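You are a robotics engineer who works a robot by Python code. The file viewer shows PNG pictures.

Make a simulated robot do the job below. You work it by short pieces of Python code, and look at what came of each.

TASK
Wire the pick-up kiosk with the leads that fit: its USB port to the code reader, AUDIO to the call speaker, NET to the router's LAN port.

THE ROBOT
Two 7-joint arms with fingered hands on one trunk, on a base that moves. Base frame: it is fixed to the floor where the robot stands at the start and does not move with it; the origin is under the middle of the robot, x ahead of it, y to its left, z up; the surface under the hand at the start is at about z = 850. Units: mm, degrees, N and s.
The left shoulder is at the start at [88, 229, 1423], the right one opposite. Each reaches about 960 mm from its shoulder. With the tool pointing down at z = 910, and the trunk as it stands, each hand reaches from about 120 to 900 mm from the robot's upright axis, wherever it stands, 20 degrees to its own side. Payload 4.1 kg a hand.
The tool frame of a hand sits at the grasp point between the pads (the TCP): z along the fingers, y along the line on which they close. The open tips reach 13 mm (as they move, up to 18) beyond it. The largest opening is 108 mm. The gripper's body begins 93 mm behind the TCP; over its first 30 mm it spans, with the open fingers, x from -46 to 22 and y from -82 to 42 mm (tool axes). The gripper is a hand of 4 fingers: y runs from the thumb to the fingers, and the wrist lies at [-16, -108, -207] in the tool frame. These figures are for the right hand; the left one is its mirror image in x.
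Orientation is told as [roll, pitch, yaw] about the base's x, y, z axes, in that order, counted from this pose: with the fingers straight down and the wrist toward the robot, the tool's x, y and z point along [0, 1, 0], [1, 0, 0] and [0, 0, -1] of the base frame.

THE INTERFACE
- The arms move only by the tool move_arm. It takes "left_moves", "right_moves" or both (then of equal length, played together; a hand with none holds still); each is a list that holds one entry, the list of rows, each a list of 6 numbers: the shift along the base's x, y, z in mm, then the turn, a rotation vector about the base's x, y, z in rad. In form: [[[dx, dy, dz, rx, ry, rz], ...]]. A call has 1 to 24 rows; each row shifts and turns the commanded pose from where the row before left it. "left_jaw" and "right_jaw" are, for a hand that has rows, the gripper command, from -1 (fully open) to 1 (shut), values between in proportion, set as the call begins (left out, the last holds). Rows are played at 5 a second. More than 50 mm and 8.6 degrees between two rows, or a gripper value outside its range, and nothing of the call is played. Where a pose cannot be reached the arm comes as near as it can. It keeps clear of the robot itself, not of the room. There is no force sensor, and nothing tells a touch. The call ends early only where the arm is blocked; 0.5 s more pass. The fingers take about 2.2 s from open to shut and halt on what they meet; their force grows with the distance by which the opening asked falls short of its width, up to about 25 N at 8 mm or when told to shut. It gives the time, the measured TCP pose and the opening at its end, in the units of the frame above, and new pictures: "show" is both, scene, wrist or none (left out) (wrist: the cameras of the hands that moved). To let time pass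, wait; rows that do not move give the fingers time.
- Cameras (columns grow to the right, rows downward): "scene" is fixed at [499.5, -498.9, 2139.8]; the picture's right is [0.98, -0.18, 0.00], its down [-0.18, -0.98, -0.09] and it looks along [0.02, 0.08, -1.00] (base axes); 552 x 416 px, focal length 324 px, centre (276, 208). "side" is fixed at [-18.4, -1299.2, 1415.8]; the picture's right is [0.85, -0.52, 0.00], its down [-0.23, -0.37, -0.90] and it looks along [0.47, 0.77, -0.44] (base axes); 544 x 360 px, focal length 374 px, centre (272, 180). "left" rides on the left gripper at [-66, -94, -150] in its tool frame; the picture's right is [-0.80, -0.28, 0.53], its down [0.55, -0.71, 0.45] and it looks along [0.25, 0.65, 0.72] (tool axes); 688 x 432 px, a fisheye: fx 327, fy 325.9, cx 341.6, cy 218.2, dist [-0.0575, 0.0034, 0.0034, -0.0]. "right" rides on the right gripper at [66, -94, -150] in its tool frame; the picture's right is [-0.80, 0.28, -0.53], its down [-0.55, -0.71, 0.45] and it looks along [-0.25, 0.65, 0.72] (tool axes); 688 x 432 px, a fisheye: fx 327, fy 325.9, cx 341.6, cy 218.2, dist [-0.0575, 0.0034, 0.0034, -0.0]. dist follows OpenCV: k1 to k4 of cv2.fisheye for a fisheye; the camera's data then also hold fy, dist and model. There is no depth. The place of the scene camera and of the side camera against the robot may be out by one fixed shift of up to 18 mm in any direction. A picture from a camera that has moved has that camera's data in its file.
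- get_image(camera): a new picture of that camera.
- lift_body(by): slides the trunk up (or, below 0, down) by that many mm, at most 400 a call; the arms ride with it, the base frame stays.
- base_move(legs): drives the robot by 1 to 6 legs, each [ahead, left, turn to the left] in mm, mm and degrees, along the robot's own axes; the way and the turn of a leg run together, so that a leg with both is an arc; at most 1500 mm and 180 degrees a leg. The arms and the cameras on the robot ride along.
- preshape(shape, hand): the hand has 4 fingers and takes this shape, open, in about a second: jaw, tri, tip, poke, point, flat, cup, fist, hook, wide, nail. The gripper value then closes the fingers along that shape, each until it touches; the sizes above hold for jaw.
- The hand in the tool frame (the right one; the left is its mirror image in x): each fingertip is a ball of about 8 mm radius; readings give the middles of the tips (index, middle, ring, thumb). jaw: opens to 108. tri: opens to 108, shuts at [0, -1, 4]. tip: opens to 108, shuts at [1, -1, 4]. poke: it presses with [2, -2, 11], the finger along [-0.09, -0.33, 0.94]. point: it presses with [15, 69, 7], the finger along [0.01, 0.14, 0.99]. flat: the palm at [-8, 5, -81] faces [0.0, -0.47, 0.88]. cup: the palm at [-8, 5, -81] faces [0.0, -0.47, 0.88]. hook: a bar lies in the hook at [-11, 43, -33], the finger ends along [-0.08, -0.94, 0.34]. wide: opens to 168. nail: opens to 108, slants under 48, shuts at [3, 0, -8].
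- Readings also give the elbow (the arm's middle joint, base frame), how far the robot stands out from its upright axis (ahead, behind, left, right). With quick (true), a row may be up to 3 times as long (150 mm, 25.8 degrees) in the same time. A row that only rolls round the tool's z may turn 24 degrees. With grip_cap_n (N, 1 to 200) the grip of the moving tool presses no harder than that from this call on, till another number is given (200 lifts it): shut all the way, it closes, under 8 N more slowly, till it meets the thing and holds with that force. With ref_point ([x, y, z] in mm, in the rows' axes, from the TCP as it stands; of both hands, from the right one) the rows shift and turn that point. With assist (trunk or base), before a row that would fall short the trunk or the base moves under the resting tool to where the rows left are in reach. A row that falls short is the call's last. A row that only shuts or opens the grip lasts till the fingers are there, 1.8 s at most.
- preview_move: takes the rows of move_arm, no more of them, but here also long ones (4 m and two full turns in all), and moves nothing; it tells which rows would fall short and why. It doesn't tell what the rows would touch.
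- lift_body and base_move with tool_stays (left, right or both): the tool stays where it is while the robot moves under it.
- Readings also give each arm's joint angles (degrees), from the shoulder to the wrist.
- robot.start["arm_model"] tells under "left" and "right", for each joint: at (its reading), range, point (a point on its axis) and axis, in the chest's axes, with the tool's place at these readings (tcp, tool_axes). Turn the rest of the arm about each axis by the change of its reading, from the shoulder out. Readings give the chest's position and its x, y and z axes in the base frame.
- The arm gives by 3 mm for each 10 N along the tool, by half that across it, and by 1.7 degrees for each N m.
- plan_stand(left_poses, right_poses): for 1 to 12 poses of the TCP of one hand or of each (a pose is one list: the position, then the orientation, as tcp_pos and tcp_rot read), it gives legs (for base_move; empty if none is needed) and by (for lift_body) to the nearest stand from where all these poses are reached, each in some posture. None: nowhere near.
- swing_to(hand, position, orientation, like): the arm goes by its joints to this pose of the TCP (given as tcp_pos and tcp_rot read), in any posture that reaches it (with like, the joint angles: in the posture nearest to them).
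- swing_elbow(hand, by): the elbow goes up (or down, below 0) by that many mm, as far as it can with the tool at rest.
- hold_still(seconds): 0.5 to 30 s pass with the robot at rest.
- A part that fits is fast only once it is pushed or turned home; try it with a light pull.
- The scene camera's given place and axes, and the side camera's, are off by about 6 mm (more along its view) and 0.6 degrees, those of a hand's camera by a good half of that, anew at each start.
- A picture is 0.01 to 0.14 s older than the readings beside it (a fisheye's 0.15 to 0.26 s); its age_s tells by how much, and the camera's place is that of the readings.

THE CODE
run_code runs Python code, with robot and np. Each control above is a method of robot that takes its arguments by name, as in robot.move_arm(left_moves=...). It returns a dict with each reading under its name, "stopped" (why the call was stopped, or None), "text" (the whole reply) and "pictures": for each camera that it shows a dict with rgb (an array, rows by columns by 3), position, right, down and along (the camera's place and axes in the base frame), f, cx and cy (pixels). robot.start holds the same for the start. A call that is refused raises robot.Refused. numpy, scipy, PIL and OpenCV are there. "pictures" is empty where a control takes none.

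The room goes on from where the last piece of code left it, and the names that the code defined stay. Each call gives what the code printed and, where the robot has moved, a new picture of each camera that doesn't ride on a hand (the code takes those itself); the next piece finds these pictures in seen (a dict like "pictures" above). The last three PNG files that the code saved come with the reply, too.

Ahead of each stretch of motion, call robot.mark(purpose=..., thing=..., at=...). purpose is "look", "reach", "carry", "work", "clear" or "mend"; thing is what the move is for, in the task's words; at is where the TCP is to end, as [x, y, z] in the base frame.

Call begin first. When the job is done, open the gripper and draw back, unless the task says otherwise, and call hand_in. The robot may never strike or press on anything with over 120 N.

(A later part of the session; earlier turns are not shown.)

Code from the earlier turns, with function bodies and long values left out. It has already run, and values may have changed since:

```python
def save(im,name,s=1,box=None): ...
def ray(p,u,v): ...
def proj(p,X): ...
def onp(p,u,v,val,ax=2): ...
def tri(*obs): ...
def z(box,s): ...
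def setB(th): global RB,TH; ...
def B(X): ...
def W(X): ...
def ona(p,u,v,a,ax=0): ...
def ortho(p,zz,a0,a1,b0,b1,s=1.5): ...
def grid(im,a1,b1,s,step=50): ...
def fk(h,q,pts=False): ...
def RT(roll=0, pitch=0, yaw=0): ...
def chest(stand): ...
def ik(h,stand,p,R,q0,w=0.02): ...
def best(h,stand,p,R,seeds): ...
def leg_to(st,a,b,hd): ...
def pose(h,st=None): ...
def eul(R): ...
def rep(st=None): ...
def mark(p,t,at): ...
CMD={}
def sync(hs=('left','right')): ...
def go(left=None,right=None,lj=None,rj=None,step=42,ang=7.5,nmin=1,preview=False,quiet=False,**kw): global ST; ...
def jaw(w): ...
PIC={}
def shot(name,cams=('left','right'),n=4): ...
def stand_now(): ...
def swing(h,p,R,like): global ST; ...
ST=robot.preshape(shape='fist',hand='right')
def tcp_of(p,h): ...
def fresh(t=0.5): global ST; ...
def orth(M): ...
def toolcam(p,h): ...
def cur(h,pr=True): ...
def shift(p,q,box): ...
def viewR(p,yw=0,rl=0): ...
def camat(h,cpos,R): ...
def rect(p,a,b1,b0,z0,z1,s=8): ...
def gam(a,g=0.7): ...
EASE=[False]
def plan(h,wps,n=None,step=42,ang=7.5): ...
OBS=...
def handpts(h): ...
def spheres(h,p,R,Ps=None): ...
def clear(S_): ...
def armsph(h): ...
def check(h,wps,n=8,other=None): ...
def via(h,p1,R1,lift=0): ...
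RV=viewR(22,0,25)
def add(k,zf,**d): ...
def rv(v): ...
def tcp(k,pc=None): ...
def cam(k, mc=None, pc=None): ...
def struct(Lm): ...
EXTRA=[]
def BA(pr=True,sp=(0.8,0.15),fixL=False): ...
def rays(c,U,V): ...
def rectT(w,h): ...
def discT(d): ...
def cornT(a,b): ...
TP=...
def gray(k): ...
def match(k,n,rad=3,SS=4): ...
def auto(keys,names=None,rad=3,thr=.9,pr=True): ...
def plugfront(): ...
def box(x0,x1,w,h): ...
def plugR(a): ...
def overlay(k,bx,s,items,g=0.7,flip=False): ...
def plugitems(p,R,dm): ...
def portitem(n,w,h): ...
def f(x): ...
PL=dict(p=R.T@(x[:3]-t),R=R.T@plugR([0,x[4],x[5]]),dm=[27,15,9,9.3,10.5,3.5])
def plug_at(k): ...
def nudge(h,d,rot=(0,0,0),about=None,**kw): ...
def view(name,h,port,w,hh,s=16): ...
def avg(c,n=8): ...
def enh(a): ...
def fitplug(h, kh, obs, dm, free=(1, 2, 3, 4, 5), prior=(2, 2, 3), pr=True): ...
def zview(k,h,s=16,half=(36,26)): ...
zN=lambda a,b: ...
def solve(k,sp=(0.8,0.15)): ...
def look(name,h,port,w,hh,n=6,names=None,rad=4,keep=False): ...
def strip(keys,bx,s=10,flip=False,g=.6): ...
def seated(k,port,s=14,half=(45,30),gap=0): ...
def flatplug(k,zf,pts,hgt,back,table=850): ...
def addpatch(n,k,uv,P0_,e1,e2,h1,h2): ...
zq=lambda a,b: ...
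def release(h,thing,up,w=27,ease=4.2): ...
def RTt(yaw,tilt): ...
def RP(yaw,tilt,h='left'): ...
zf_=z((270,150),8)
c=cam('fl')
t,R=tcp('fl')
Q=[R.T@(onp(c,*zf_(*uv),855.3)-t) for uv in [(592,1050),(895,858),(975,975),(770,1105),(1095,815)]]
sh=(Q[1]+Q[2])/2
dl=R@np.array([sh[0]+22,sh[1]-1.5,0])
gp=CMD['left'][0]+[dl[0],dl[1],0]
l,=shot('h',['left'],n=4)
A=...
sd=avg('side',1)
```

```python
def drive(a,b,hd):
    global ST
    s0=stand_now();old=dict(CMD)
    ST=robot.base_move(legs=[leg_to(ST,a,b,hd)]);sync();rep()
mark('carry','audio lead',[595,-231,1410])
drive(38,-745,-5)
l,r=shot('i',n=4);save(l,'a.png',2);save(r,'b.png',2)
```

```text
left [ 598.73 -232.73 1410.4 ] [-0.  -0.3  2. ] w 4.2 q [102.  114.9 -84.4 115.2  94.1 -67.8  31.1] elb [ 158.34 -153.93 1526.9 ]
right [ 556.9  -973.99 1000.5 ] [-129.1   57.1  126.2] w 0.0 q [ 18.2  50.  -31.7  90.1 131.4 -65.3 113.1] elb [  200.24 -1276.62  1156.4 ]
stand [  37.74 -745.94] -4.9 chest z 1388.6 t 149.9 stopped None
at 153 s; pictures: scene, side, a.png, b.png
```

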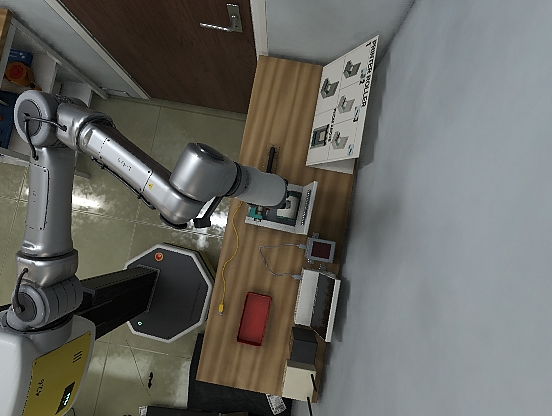

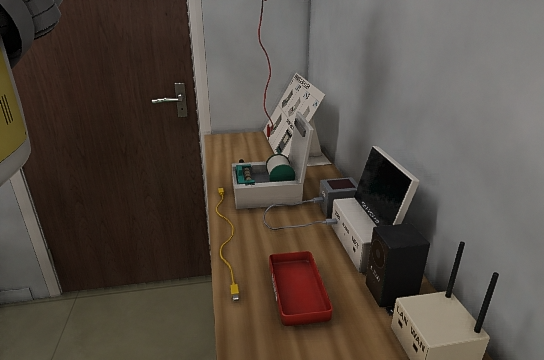

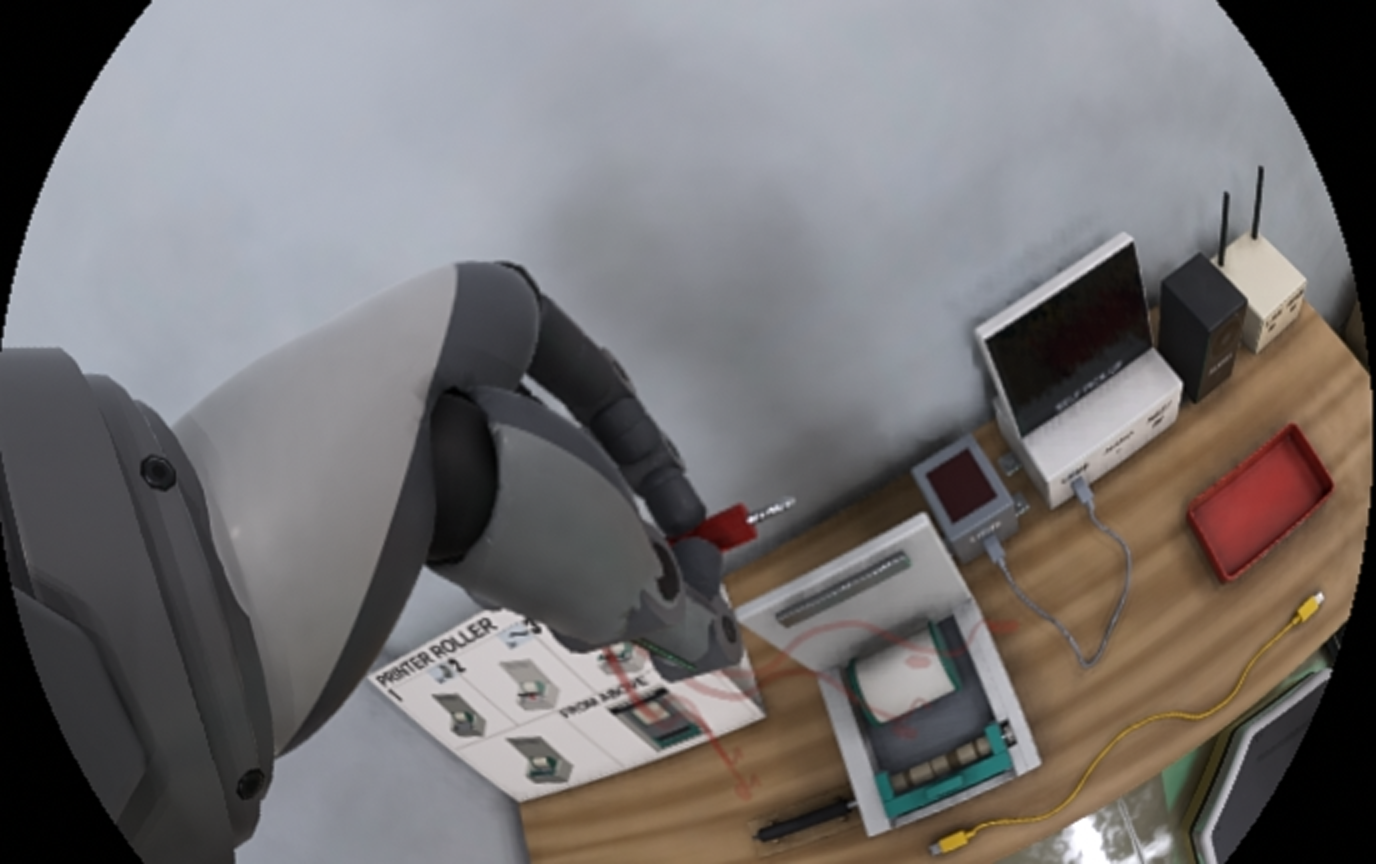

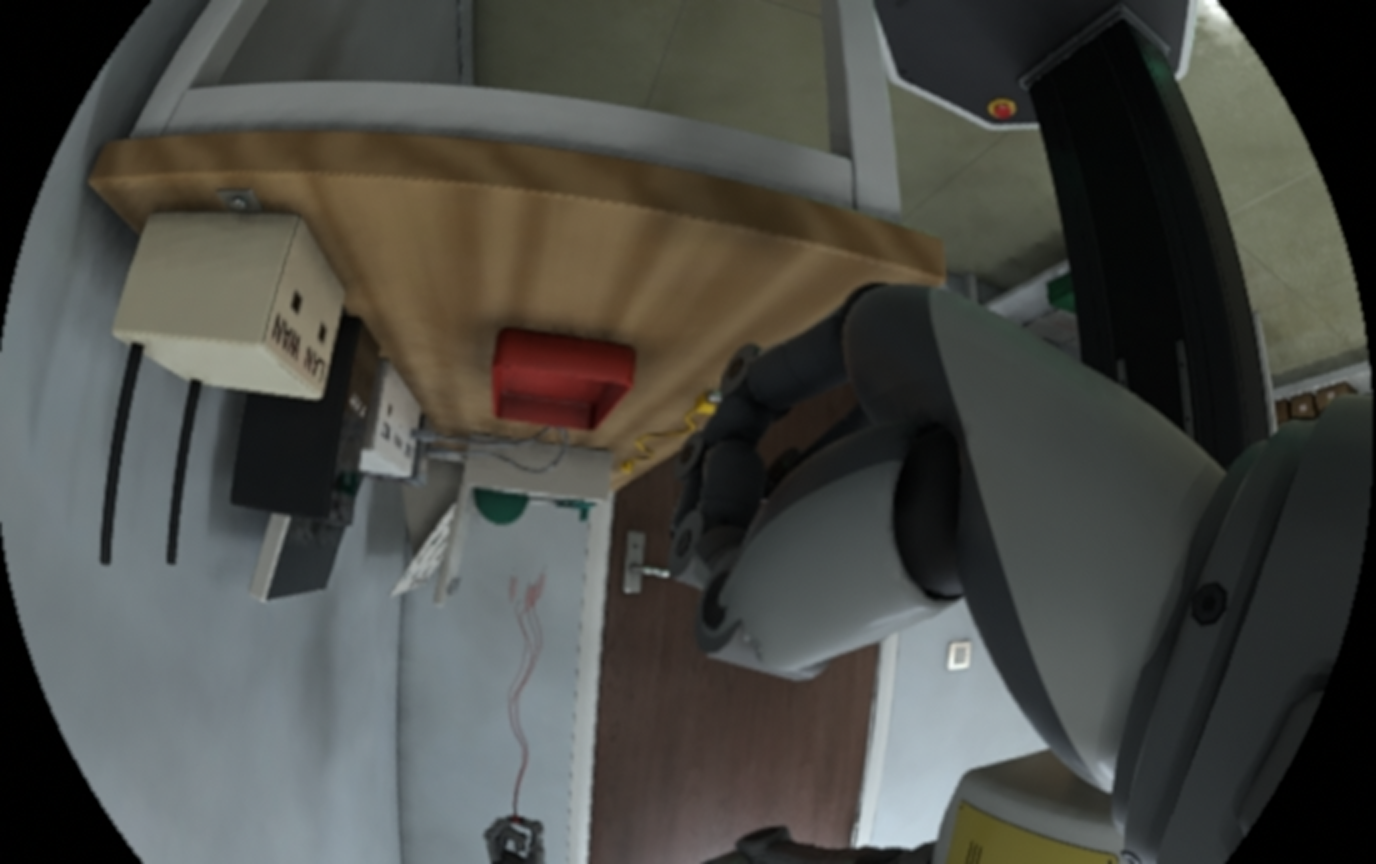

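```python
import inspect
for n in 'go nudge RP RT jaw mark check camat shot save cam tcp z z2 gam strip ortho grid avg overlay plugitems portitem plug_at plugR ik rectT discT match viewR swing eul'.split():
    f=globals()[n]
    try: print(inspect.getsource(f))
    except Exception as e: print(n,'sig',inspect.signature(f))
rep();print(CMD);print(PL);print(OBS);print(EASE);print(TP.keys());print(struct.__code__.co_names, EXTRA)
for c in ['scene','side','left','right']:
    r=robot.get_image(camera=c);p=r['pictures'][c];globals()['im_'+c]=p['rgb']
from PIL import Image
save(im_scene,'a.png',2);save(im_side,'b.png',2);save(np.vstack([im_left,im_right]),'c.png',1.5)
```

```text
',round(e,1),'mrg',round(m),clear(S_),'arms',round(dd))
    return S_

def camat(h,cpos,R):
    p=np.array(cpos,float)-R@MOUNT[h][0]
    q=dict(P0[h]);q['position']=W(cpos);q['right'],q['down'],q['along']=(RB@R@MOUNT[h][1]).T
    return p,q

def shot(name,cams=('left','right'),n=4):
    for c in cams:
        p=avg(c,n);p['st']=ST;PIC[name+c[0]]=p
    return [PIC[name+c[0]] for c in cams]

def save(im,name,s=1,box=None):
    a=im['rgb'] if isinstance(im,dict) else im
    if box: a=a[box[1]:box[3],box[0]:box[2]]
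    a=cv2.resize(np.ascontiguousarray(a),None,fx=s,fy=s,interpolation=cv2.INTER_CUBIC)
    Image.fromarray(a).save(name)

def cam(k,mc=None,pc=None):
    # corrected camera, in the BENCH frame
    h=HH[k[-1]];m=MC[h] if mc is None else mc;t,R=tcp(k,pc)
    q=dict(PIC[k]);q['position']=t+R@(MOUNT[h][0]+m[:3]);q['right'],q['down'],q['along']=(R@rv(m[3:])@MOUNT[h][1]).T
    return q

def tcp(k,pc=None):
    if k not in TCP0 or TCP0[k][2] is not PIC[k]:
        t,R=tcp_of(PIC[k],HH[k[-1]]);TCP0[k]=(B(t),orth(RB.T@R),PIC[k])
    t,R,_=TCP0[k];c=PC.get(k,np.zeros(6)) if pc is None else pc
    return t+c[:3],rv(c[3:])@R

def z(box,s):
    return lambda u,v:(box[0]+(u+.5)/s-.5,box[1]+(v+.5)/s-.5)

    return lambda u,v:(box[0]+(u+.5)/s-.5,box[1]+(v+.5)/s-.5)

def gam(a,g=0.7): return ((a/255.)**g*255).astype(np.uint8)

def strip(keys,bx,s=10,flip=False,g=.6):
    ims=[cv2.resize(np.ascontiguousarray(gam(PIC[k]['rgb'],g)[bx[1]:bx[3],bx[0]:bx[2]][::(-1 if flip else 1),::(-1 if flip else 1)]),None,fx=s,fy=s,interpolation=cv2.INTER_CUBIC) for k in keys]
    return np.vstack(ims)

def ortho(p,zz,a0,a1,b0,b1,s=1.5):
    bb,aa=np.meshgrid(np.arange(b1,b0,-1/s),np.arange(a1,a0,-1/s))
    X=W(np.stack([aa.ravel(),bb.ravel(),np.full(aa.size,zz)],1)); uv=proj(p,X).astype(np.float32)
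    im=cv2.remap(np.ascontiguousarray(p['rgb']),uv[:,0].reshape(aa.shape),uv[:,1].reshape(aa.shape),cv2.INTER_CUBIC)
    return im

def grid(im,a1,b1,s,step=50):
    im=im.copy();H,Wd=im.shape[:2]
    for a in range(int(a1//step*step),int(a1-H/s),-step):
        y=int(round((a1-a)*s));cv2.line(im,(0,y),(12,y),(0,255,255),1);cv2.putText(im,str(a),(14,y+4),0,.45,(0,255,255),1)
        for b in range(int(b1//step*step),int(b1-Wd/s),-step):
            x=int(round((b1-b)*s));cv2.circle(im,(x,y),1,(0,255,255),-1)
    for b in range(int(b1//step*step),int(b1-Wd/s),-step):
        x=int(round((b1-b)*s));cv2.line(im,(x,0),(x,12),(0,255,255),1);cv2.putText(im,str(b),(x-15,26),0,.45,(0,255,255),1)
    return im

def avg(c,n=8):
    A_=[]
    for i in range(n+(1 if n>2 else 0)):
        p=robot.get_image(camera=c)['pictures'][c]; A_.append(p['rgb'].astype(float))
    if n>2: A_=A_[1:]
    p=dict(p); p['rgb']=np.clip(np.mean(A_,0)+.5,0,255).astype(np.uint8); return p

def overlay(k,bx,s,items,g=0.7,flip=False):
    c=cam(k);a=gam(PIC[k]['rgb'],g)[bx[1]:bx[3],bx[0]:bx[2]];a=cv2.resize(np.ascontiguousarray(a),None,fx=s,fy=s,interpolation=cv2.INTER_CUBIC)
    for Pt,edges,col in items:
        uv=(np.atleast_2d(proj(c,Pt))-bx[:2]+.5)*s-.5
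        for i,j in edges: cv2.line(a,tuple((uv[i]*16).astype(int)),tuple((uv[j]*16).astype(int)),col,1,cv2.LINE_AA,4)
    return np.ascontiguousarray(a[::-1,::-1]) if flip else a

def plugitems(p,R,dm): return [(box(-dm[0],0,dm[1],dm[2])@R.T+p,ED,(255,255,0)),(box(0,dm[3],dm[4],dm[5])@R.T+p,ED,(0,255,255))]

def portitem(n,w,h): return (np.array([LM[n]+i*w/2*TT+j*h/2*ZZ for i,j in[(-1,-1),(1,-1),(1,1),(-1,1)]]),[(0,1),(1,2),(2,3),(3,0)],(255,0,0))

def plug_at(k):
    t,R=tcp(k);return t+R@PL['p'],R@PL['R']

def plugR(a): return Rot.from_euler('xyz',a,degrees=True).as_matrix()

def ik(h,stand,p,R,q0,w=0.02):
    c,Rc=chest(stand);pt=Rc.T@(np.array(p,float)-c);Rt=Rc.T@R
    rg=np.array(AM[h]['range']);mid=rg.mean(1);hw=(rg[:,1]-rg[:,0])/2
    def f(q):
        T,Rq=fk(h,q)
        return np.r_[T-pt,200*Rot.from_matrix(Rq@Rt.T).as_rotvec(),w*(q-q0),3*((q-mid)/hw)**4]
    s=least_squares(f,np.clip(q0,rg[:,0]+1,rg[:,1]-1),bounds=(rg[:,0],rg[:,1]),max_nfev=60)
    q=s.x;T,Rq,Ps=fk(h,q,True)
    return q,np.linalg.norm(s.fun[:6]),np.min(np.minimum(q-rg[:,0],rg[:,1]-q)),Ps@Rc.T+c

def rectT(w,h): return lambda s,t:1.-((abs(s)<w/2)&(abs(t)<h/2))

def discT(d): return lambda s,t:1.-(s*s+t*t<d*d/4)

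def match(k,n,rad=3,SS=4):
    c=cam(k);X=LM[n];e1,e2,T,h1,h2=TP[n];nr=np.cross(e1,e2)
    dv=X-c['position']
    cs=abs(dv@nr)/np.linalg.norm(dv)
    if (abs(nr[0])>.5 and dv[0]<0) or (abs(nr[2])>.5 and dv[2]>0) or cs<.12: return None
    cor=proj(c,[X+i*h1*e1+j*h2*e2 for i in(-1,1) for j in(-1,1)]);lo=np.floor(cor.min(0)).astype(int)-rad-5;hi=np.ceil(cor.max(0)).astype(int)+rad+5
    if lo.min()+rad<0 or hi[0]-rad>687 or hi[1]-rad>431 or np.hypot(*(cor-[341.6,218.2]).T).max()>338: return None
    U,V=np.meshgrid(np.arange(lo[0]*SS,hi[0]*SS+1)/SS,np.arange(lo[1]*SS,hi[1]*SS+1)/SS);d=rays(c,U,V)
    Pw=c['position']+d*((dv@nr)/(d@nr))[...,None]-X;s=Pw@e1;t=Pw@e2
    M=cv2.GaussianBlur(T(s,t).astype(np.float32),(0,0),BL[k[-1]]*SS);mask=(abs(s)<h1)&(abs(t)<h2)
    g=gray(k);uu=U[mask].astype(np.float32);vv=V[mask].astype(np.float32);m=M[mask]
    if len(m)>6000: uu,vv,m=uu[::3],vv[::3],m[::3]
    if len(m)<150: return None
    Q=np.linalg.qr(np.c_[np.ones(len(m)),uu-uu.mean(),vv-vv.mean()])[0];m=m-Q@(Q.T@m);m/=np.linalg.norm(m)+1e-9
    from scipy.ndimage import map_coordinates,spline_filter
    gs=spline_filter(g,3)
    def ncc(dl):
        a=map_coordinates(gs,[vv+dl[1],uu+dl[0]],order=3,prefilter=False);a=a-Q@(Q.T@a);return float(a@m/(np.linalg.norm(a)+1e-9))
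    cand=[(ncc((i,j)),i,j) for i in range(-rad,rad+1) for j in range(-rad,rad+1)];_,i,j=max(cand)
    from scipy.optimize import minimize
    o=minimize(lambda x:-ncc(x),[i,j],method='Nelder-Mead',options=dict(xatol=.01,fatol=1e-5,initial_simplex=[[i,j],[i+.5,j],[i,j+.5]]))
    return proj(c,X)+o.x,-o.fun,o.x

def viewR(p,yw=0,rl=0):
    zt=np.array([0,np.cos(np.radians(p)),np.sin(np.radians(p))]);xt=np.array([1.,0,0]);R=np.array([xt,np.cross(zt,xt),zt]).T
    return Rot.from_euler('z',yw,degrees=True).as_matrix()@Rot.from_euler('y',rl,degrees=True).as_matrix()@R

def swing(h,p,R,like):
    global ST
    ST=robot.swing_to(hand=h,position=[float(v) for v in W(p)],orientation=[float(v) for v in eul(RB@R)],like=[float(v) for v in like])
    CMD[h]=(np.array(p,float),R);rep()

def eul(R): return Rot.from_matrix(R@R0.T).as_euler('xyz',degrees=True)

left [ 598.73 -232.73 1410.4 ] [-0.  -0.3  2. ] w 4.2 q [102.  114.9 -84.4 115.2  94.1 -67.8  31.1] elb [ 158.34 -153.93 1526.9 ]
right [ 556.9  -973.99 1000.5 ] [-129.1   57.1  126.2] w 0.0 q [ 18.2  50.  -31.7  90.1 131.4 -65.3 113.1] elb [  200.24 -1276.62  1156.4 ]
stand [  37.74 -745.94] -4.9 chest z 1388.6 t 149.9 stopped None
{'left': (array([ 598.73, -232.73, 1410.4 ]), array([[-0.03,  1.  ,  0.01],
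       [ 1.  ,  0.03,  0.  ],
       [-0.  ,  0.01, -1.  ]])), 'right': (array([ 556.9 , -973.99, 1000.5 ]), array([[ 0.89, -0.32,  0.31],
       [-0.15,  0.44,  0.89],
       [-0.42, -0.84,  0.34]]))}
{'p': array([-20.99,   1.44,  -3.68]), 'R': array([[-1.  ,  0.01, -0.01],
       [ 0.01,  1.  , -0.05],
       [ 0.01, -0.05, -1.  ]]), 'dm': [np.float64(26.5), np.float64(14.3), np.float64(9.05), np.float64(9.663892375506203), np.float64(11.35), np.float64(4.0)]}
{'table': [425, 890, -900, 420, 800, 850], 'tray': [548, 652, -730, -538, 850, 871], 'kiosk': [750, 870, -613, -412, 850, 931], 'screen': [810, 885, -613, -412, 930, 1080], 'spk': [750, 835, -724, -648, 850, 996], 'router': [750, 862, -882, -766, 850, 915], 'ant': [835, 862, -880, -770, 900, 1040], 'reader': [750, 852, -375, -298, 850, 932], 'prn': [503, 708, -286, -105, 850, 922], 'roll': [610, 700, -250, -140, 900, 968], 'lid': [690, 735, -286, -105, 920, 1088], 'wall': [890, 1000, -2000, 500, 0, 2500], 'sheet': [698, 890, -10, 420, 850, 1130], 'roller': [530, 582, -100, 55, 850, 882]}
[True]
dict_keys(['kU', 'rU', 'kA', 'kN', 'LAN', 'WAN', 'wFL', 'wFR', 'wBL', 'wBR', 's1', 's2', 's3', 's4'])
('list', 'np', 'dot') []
at 157 s; pictures: a.png, b.png, c.png
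```

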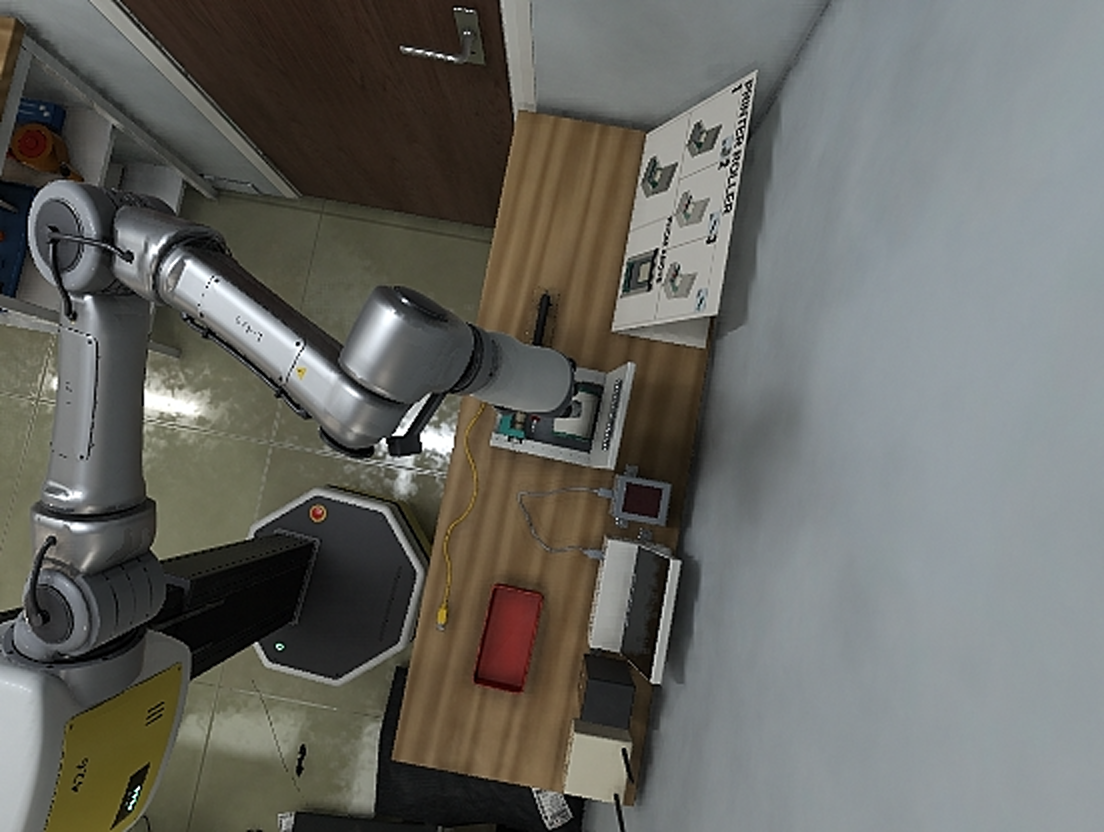

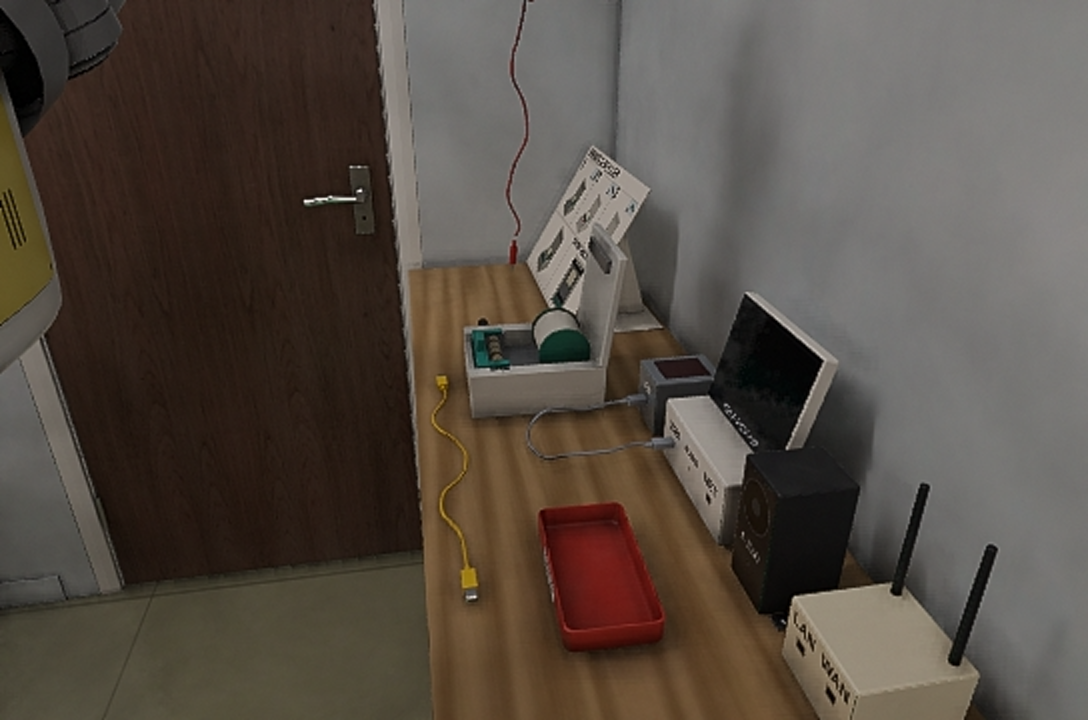

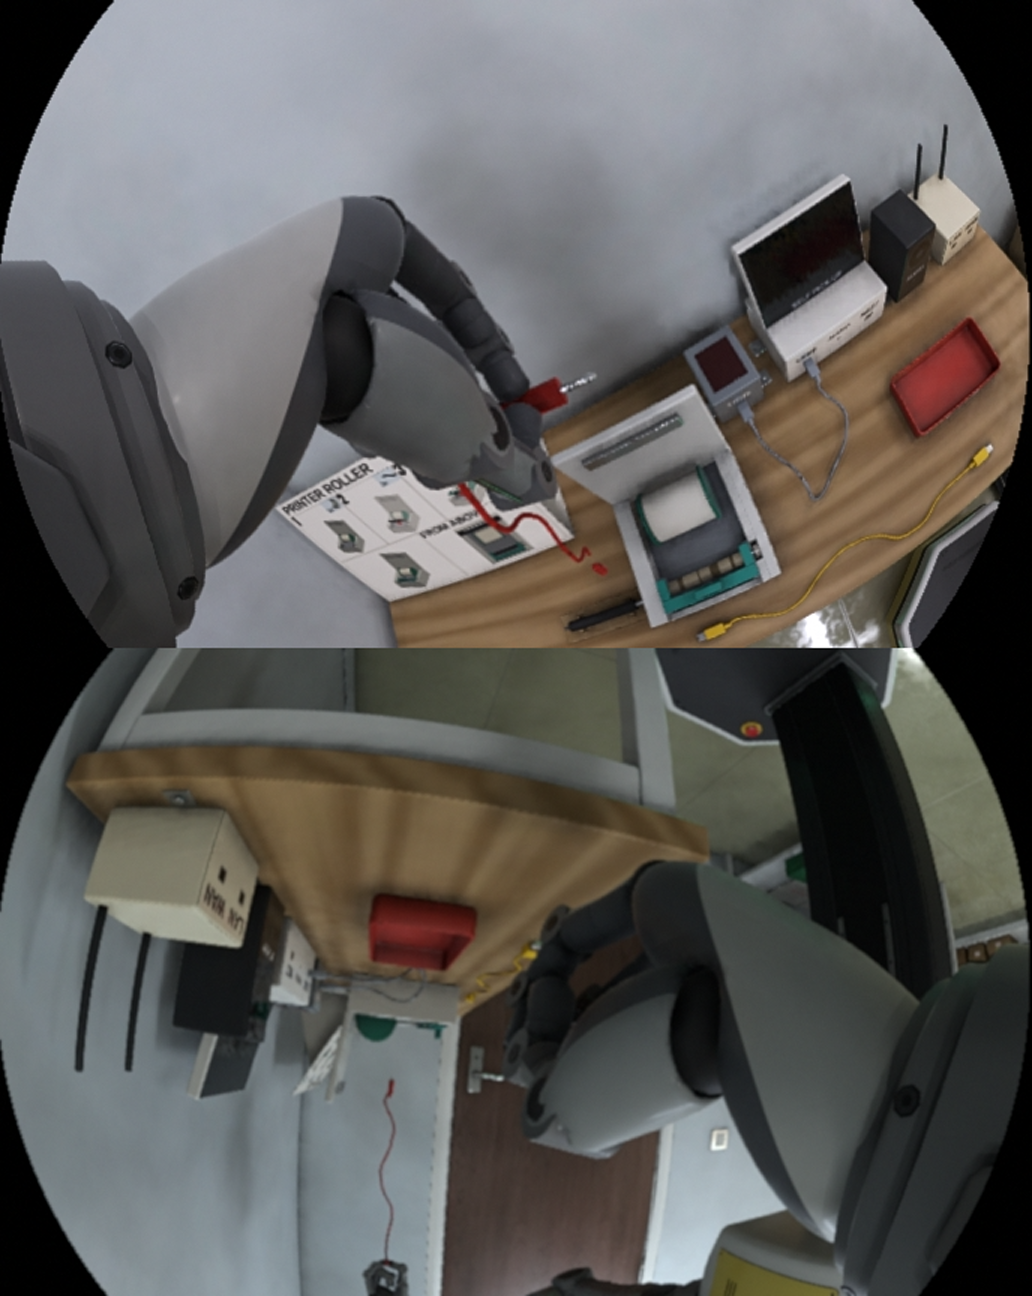

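```python
shot('j',n=8)
save(gam(PIC['jl']['rgb'],.7),'a.png',14,(320,230,410,300))
```

```text
at 165 s; pictures: a.png
```

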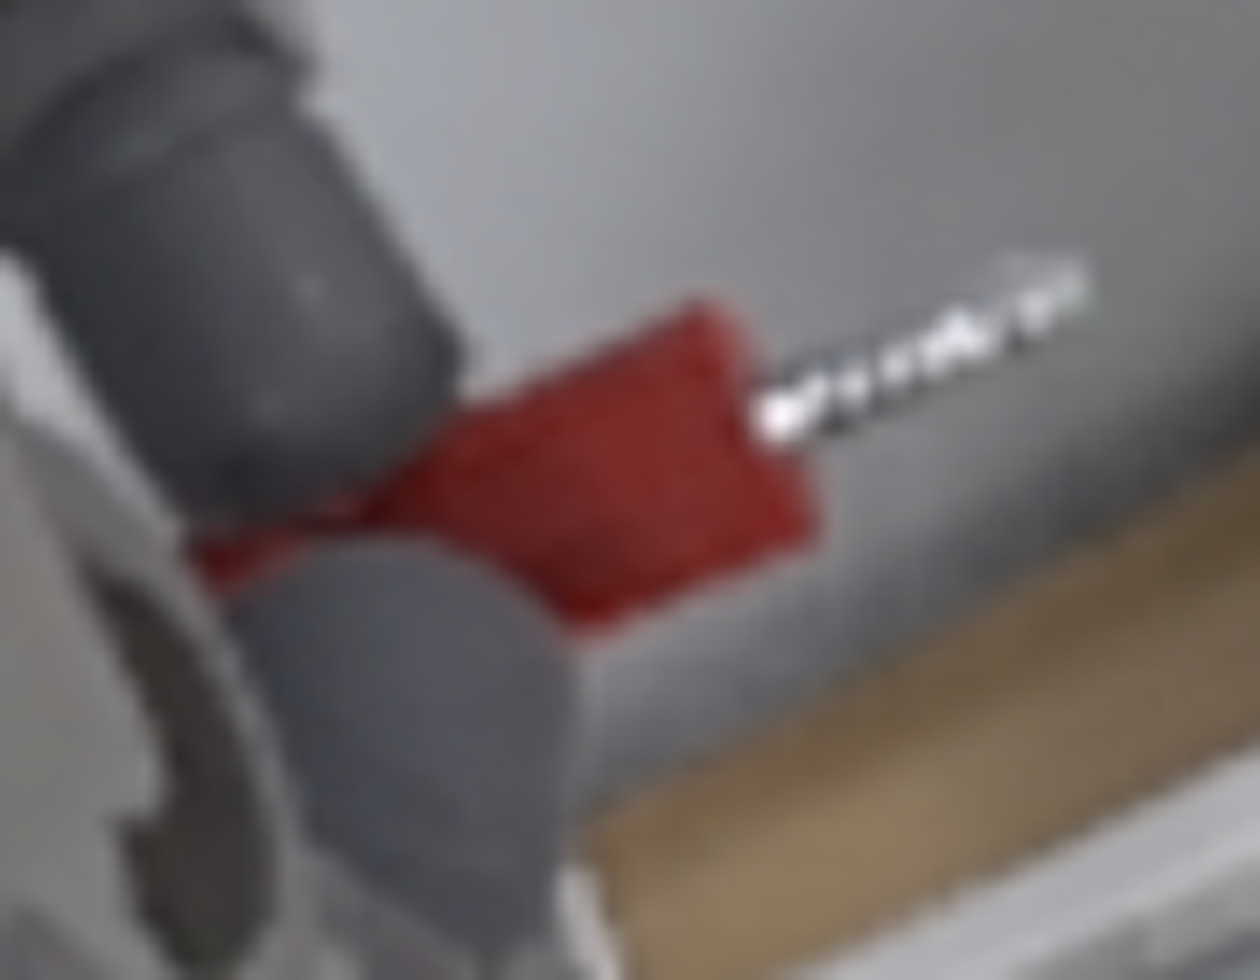

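```python
def redpts(p,box):
    a=p['rgb'].astype(float);m=(a[...,0]>1.9*a[...,1])&(a[...,0]>1.9*a[...,2])&(a[...,0]>45)
    mm=np.zeros_like(m);mm[box[1]:box[3],box[0]:box[2]]=True
    v,u=np.nonzero(m&mm);return u,v
for i in range(6):
    ps=robot.get_image(camera='side')['pictures']['side'];pr_=robot.get_image(camera='right')['pictures']['right']
    u,v=redpts(ps,(235,110,275,140));k=v>=v.max()-8;u2,v2=redpts(pr_,(240,280,285,305));k2=v2<=v2.min()+7
    X,e=tri((ps,u[k].mean(),v[k].mean()),(pr_,u2[k2].mean(),v2[k2].mean()));print(B(X),e,u[k].mean(),v[k].mean(),u2[k2].mean(),v2[k2].mean())
wp=[((560,-480,1375),RP(20,0)),((528,-745,1262),RP(45,0)),((528,-700,1205),RP(50,0)),((530,-625,1150),RP(56,0)),((545,-555,1085),RP(63,0)),((590,-520,1000),RP(72,0)),((662,-512,893),RP(80,0))]
check('left',wp,16);
```

```text
[ 610.64 -199.72 1052.08] [4.4, 4.4] 264.54285714285714 135.11428571428573 262.46153846153845 291.3076923076923
[ 602.87 -154.11 1053.31] [3.4, 3.4] 259.03846153846155 130.15384615384616 264.8333333333333 291.3333333333333
[ 611.75 -162.05 1049.8 ] [3.2, 3.2] 262.3448275862069 131.93103448275863 262.0 290.0
[ 607.25 -194.99 1051.23] [4.0, 4.0] 263.0 135.0 263.55555555555554 291.1111111111111
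[ 604.73 -144.59 1052.94] [3.2, 3.2] 259.08 129.28 264.25 291.0
[ 611.34 -193.04 1051.08] [3.3, 3.3] 264.03846153846155 134.84615384615384 261.9375 290.9375
[ 588. -298. 1406.] [ 97. 113. -78. 125.  88. -71.  49.] err 0.0 mrg 19 [(257, 'wall', 7), (329, 'lid', 0)] arms 486
[ 577. -361. 1398.] [ 93. 109. -71. 134.  84. -77.  66.] err 0.1 mrg 10 [(266, 'wall', 7), (332, 'lid', 0)] arms 486
[ 568. -424. 1387.] [ 92. 101. -67. 140.  82. -85.  82.] err 0.1 mrg 4 [(276, 'wall', 7), (343, 'lid', 0)] arms 485
[ 559. -486. 1374.] [ 91.  90. -63. 144.  82. -95.  99.] err 0.4 mrg 0 [(284, 'wall', 7), (363, 'lid', 0)] arms 481
[ 550. -558. 1357.] [  83.   71.  -50.  144.   84. -115.  116.] err 4.0 mrg 0 [(294, 'wall', 7), (368, 'screen', 0)] arms 471
[ 541. -636. 1335.] [120.  63. -94. 143.  89. -93. 137.] err 0.1 mrg 1 [(304, 'wall', 7), (358, 'screen', 5)] arms 400
[ 533. -703. 1307.] [ 129.   48. -104.  138.   94.  -86.  150.] err 0.1 mrg 6 [(313, 'wall', 7), (352, 'screen', 5)] arms 338
[ 528. -741. 1275.] [ 131.   37. -107.  133.   98.  -82.  158.] err 0.1 mrg 11 [(319, 'wall', 7), (344, 'screen', 5)] arms 299
[ 528. -726. 1231.] [ 127.   35. -111.  134.   95.  -80.  166.] err 0.1 mrg 6 [(314, 'screen', 5), (314, 'spk', 0)] arms 296
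[ 528. -675. 1185.] [ 117.   40. -112.  139.   86.  -86.  172.] err 0.2 mrg 0 [(281, 'screen', 5), (281, 'spk', 5)] arms 321
[ 530. -622. 1147.] [  94.   50.  -99.  142.   76. -104.  172.] err 0.4 mrg 0 [(259, 'spk', 0), (263, 'screen', 5)] arms 350
[ 539. -571. 1105.] [  88.   55. -104.  141.   68. -101.  172.] err 0.2 mrg 0 [(233, 'tray', 0), (243, 'spk', 0)] arms 357
[ 558. -538. 1055.] [  80.   56. -104.  134.   61. -101.  171.] err 0.1 mrg 1 [(184, 'tray', 0), (204, 'table', 0)] arms 358
[ 590. -520. 1000.] [  70.   54.  -99.  123.   57. -100.  167.] err 0.1 mrg 5 [(129, 'tray', 1), (149, 'table', 0)] arms 341
[ 624. -514.  947.] [ 62.  50. -94. 110.  53. -99. 163.] err 0.1 mrg 9 [(76, 'tray', 1), (96, 'table', 0)] arms 319
[ 662. -512.  893.] [ 55.  43. -88.  94.  48. -98. 156.] err 0.1 mrg 16 [(25, 'tray', 1), (42, 'table', 0)] arms 306
at 172 s; pictures: none, as the robot has not moved
```

```python
wp1=[((612,-400,1400),RP(8,0)),((596,-640,1345),RP(26,0)),((558,-772,1262),RP(42,0))]
wp2=[((552,-740,1205),RP(45,0)),((552,-665,1150),RP(49,0)),((568,-590,1085),RP(56,0)),((610,-537,1000),RP(68,0)),((662,-512,893),RP(80,0))]
check('left',wp1+wp2,14)
go(left=wp1,nmin=18,preview=True)
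tv,_=camat('right',(680,-817,970),RV);print(tv)
check('right',[(tv+[-10,-150,45],RV),(tv,RV)],6);
```

```text
[ 608. -309. 1408.] [ 98. 109. -79. 123.  88. -71.  48.] err 0.0 mrg 21 [(237, 'wall', 7), (327, 'lid', 0)] arms 486
[ 612. -384. 1401.] [ 97. 102. -76. 129.  84. -76.  63.] err 0.0 mrg 15 [(232, 'wall', 7), (333, 'lid', 0)] arms 485
[ 611. -460. 1392.] [102.  93. -79. 134.  80. -82.  81.] err 0.1 mrg 10 [(233, 'wall', 7), (353, 'lid', 0)] arms 481
[ 606. -536. 1376.] [112.  82. -89. 136.  79. -86. 100.] err 0.1 mrg 8 [(237, 'wall', 7), (350, 'screen', 0)] arms 474
[ 600. -609. 1356.] [119.  69. -98. 136.  82. -87. 117.] err 0.1 mrg 8 [(244, 'wall', 7), (337, 'screen', 0)] arms 463
[ 588. -682. 1329.] [ 124.   54. -102.  133.   87.  -86.  133.] err 0.1 mrg 11 [(256, 'wall', 7), (329, 'screen', 0)] arms 401
[ 567. -756. 1289.] [ 127.   39. -105.  127.   94.  -84.  148.] err 0.0 mrg 17 [(279, 'wall', 7), (333, 'screen', 5)] arms 326
[ 554. -761. 1234.] [ 125.   33. -109.  127.   93.  -82.  159.] err 0.1 mrg 13 [(293, 'wall', 7), (300, 'spk', 0)] arms 297
[ 552. -707. 1178.] [ 114.   37. -110.  133.   83.  -86.  166.] err 0.1 mrg 6 [(259, 'spk', 0), (263, 'screen', 5)] arms 298
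[ 554. -644. 1134.] [ 102.   45. -110.  137.   73.  -93.  168.] err 0.1 mrg 4 [(228, 'spk', 5), (235, 'screen', 5)] arms 325
[ 568. -589. 1084.] [  88.   51. -107.  135.   63.  -97.  166.] err 0.1 mrg 6 [(201, 'spk', 5), (211, 'screen', 5)] arms 330
[ 597. -548. 1025.] [  76.   53. -102.  125.   57.  -99.  164.] err 0.1 mrg 8 [(153, 'tray', 0), (169, 'kiosk', 5)] arms 336
[ 629. -525.  961.] [ 65.  50. -96. 112.  53. -98. 161.] err 0.1 mrg 11 [(90, 'tray', 1), (109, 'kiosk', 5)] arms 319
[ 662. -512.  893.] [ 56.  43. -88.  94.  49. -97. 157.] err 0.1 mrg 15 [(25, 'tray', 1), (42, 'table', 0)] arms 306
20 every row is in reach
left fingertips at the last pose, as now bent (base frame): [[267.0, -917.0, 1271.0], [250.0, -910.0, 1326.0], [241.0, -894.0, 1334.0], [249.0, -922.0, 1272.0]]
[ 607.1  -642.71  969.83]
[ 573. -918. 1010.] [ 20.  41. -28.  91. 121. -68. 121.] err 0.0 mrg 43 [(111, 'table', 6), (193, 'router', 5)] arms 479
[ 586. -862. 1014.] [ 23.  36. -30.  90. 116. -68. 125.] err 0.0 mrg 47 [(94, 'table', 7), (167, 'tray', 5)] arms 473
[ 596. -807. 1015.] [ 27.  30. -33.  88. 114. -68. 126.] err 0.0 mrg 46 [(91, 'table', 7), (128, 'tray', 5)] arms 466
[ 601. -752. 1011.] [ 29.  26. -36.  86. 111. -64. 128.] err 0.0 mrg 44 [(87, 'table', 7), (96, 'tray', 6)] arms 460
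[ 605. -697.  994.] [ 31.  20. -40.  81. 108. -61. 127.] err 0.0 mrg 43 [(59, 'tray', 7), (70, 'table', 7)] arms 452
[ 607. -643.  970.] [ 33.  13. -42.  74. 106. -58. 124.] err 0.0 mrg 36 [(25, 'tray', 7), (46, 'table', 7)] arms 443
at 176 s; pictures: scene, side
```

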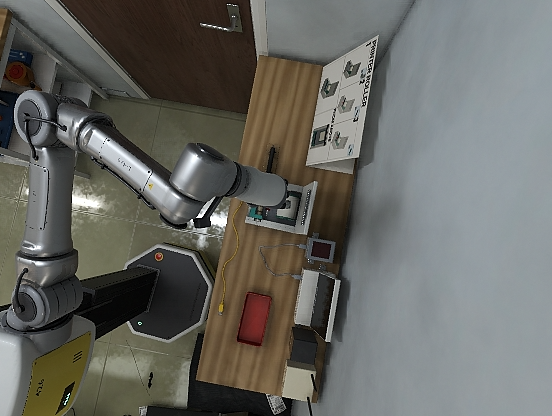

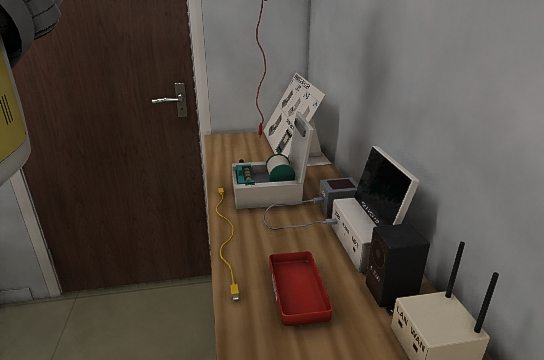

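```python
wp1=[((612,-400,1400),RP(8,0)),((594,-640,1345),RP(26,0)),((550,-772,1255),RP(42,0))]
mark('carry','audio lead',(662,-512,893))
EASE[0]=True
go(left=wp1,nmin=24)
for i in range(3):
    ps=robot.get_image(camera='side')['pictures']['side'];pr_=robot.get_image(camera='right')['pictures']['right']
    if i==0: A_=[ps['rgb']];B_=[pr_['rgb']]
    else: A_.append(ps['rgb']);B_.append(pr_['rgb'])
save(np.hstack([a[:,150:350] for a in A_]),'a.png',2);save(np.hstack([a[::-1,::-1][100:400,200:480] for a in B_]),'b.png',2)
```

```text
left [ 552.   -771.94 1255.2 ] [ 0.2  0.3 41.7] dev [2.   0.06 0.2 ] [-0.05  0.36 -0.3 ] w 3.6 q [114.3  35.7 -93.7 127.8  90.7 -96.9 157.8]
at 183 s; pictures: scene, side, a.png, b.png
```

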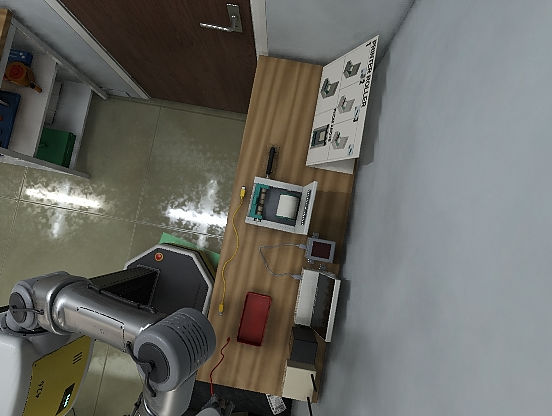

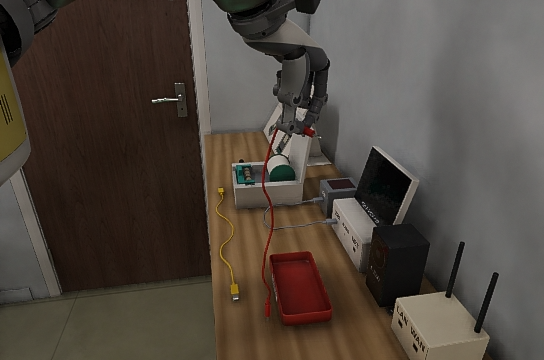

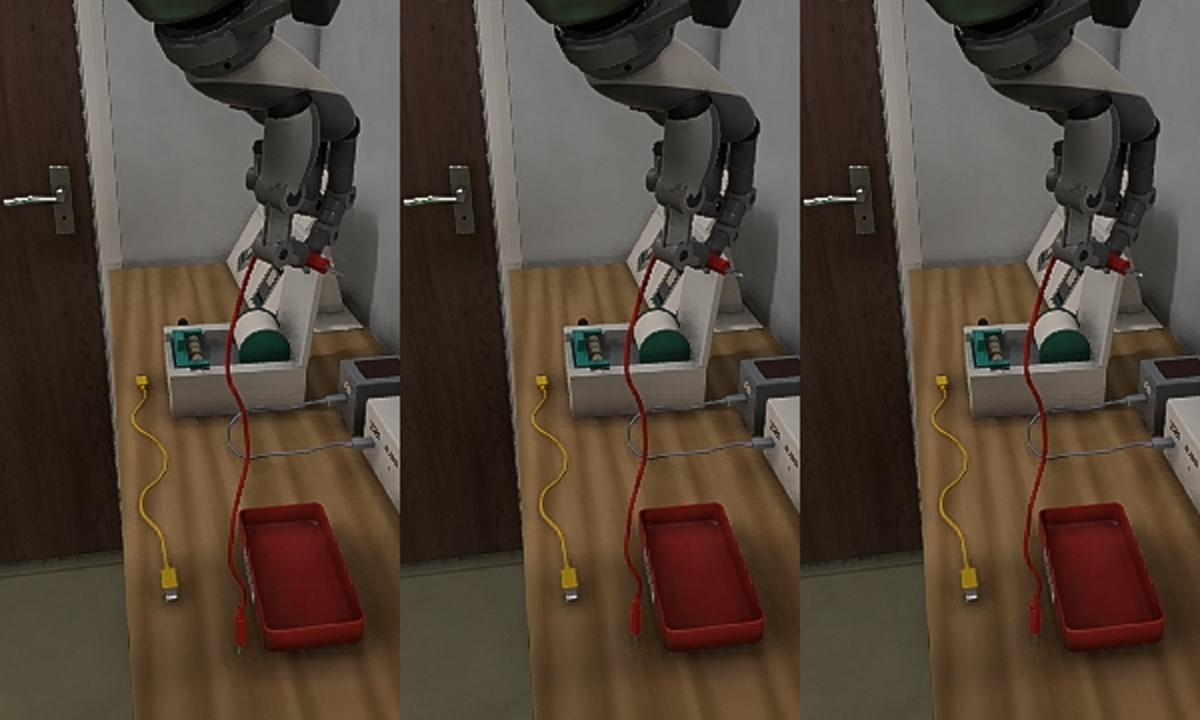

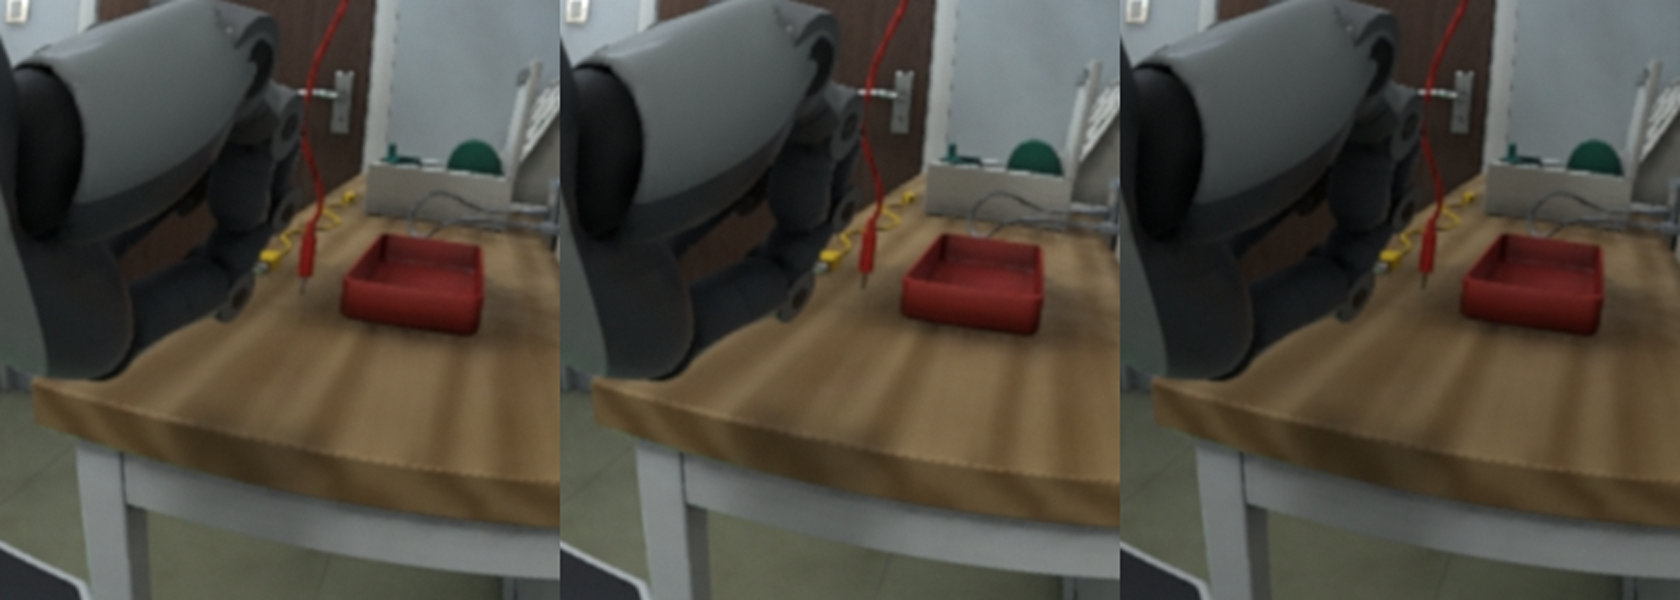

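```python
wp2=[((545,-745,1212),RP(44,0)),((542,-675,1155),RP(48,0)),((556,-595,1085),RP(55,0)),((604,-540,1000),RP(67,0)),((662,-513,893),RP(81,0))]
go(left=wp2,right=[(tv+[-5,-150,45],RV),(tv,RV)],nmin=22)
shot('k',n=6)
save(np.vstack([gam(PIC['kl']['rgb'],.8),gam(PIC['kr']['rgb'],.8)[::-1,::-1]]),'a.png',1.6)
```

```text
left [ 662.82 -513.22  894.8 ] [ 0.2 -0.2 80.9] dev [ 0.82 -0.22  1.8 ] [ 0.23  0.17 -0.1 ] w 3.6 q [  73.4   41.3 -113.3   96.5   63.7  -82.4  168.6]
right [ 606.11 -642.1   969.8 ] [-129.    57.1  135.9] dev [-0.98  0.61 -0.03] [ 0.14 -0.03 -0.2 ] w 0.0 q [ 36.5  17.3 -49.5  75.9 113.7 -52.4 122.4]
at 188 s; pictures: scene, side, a.png
```

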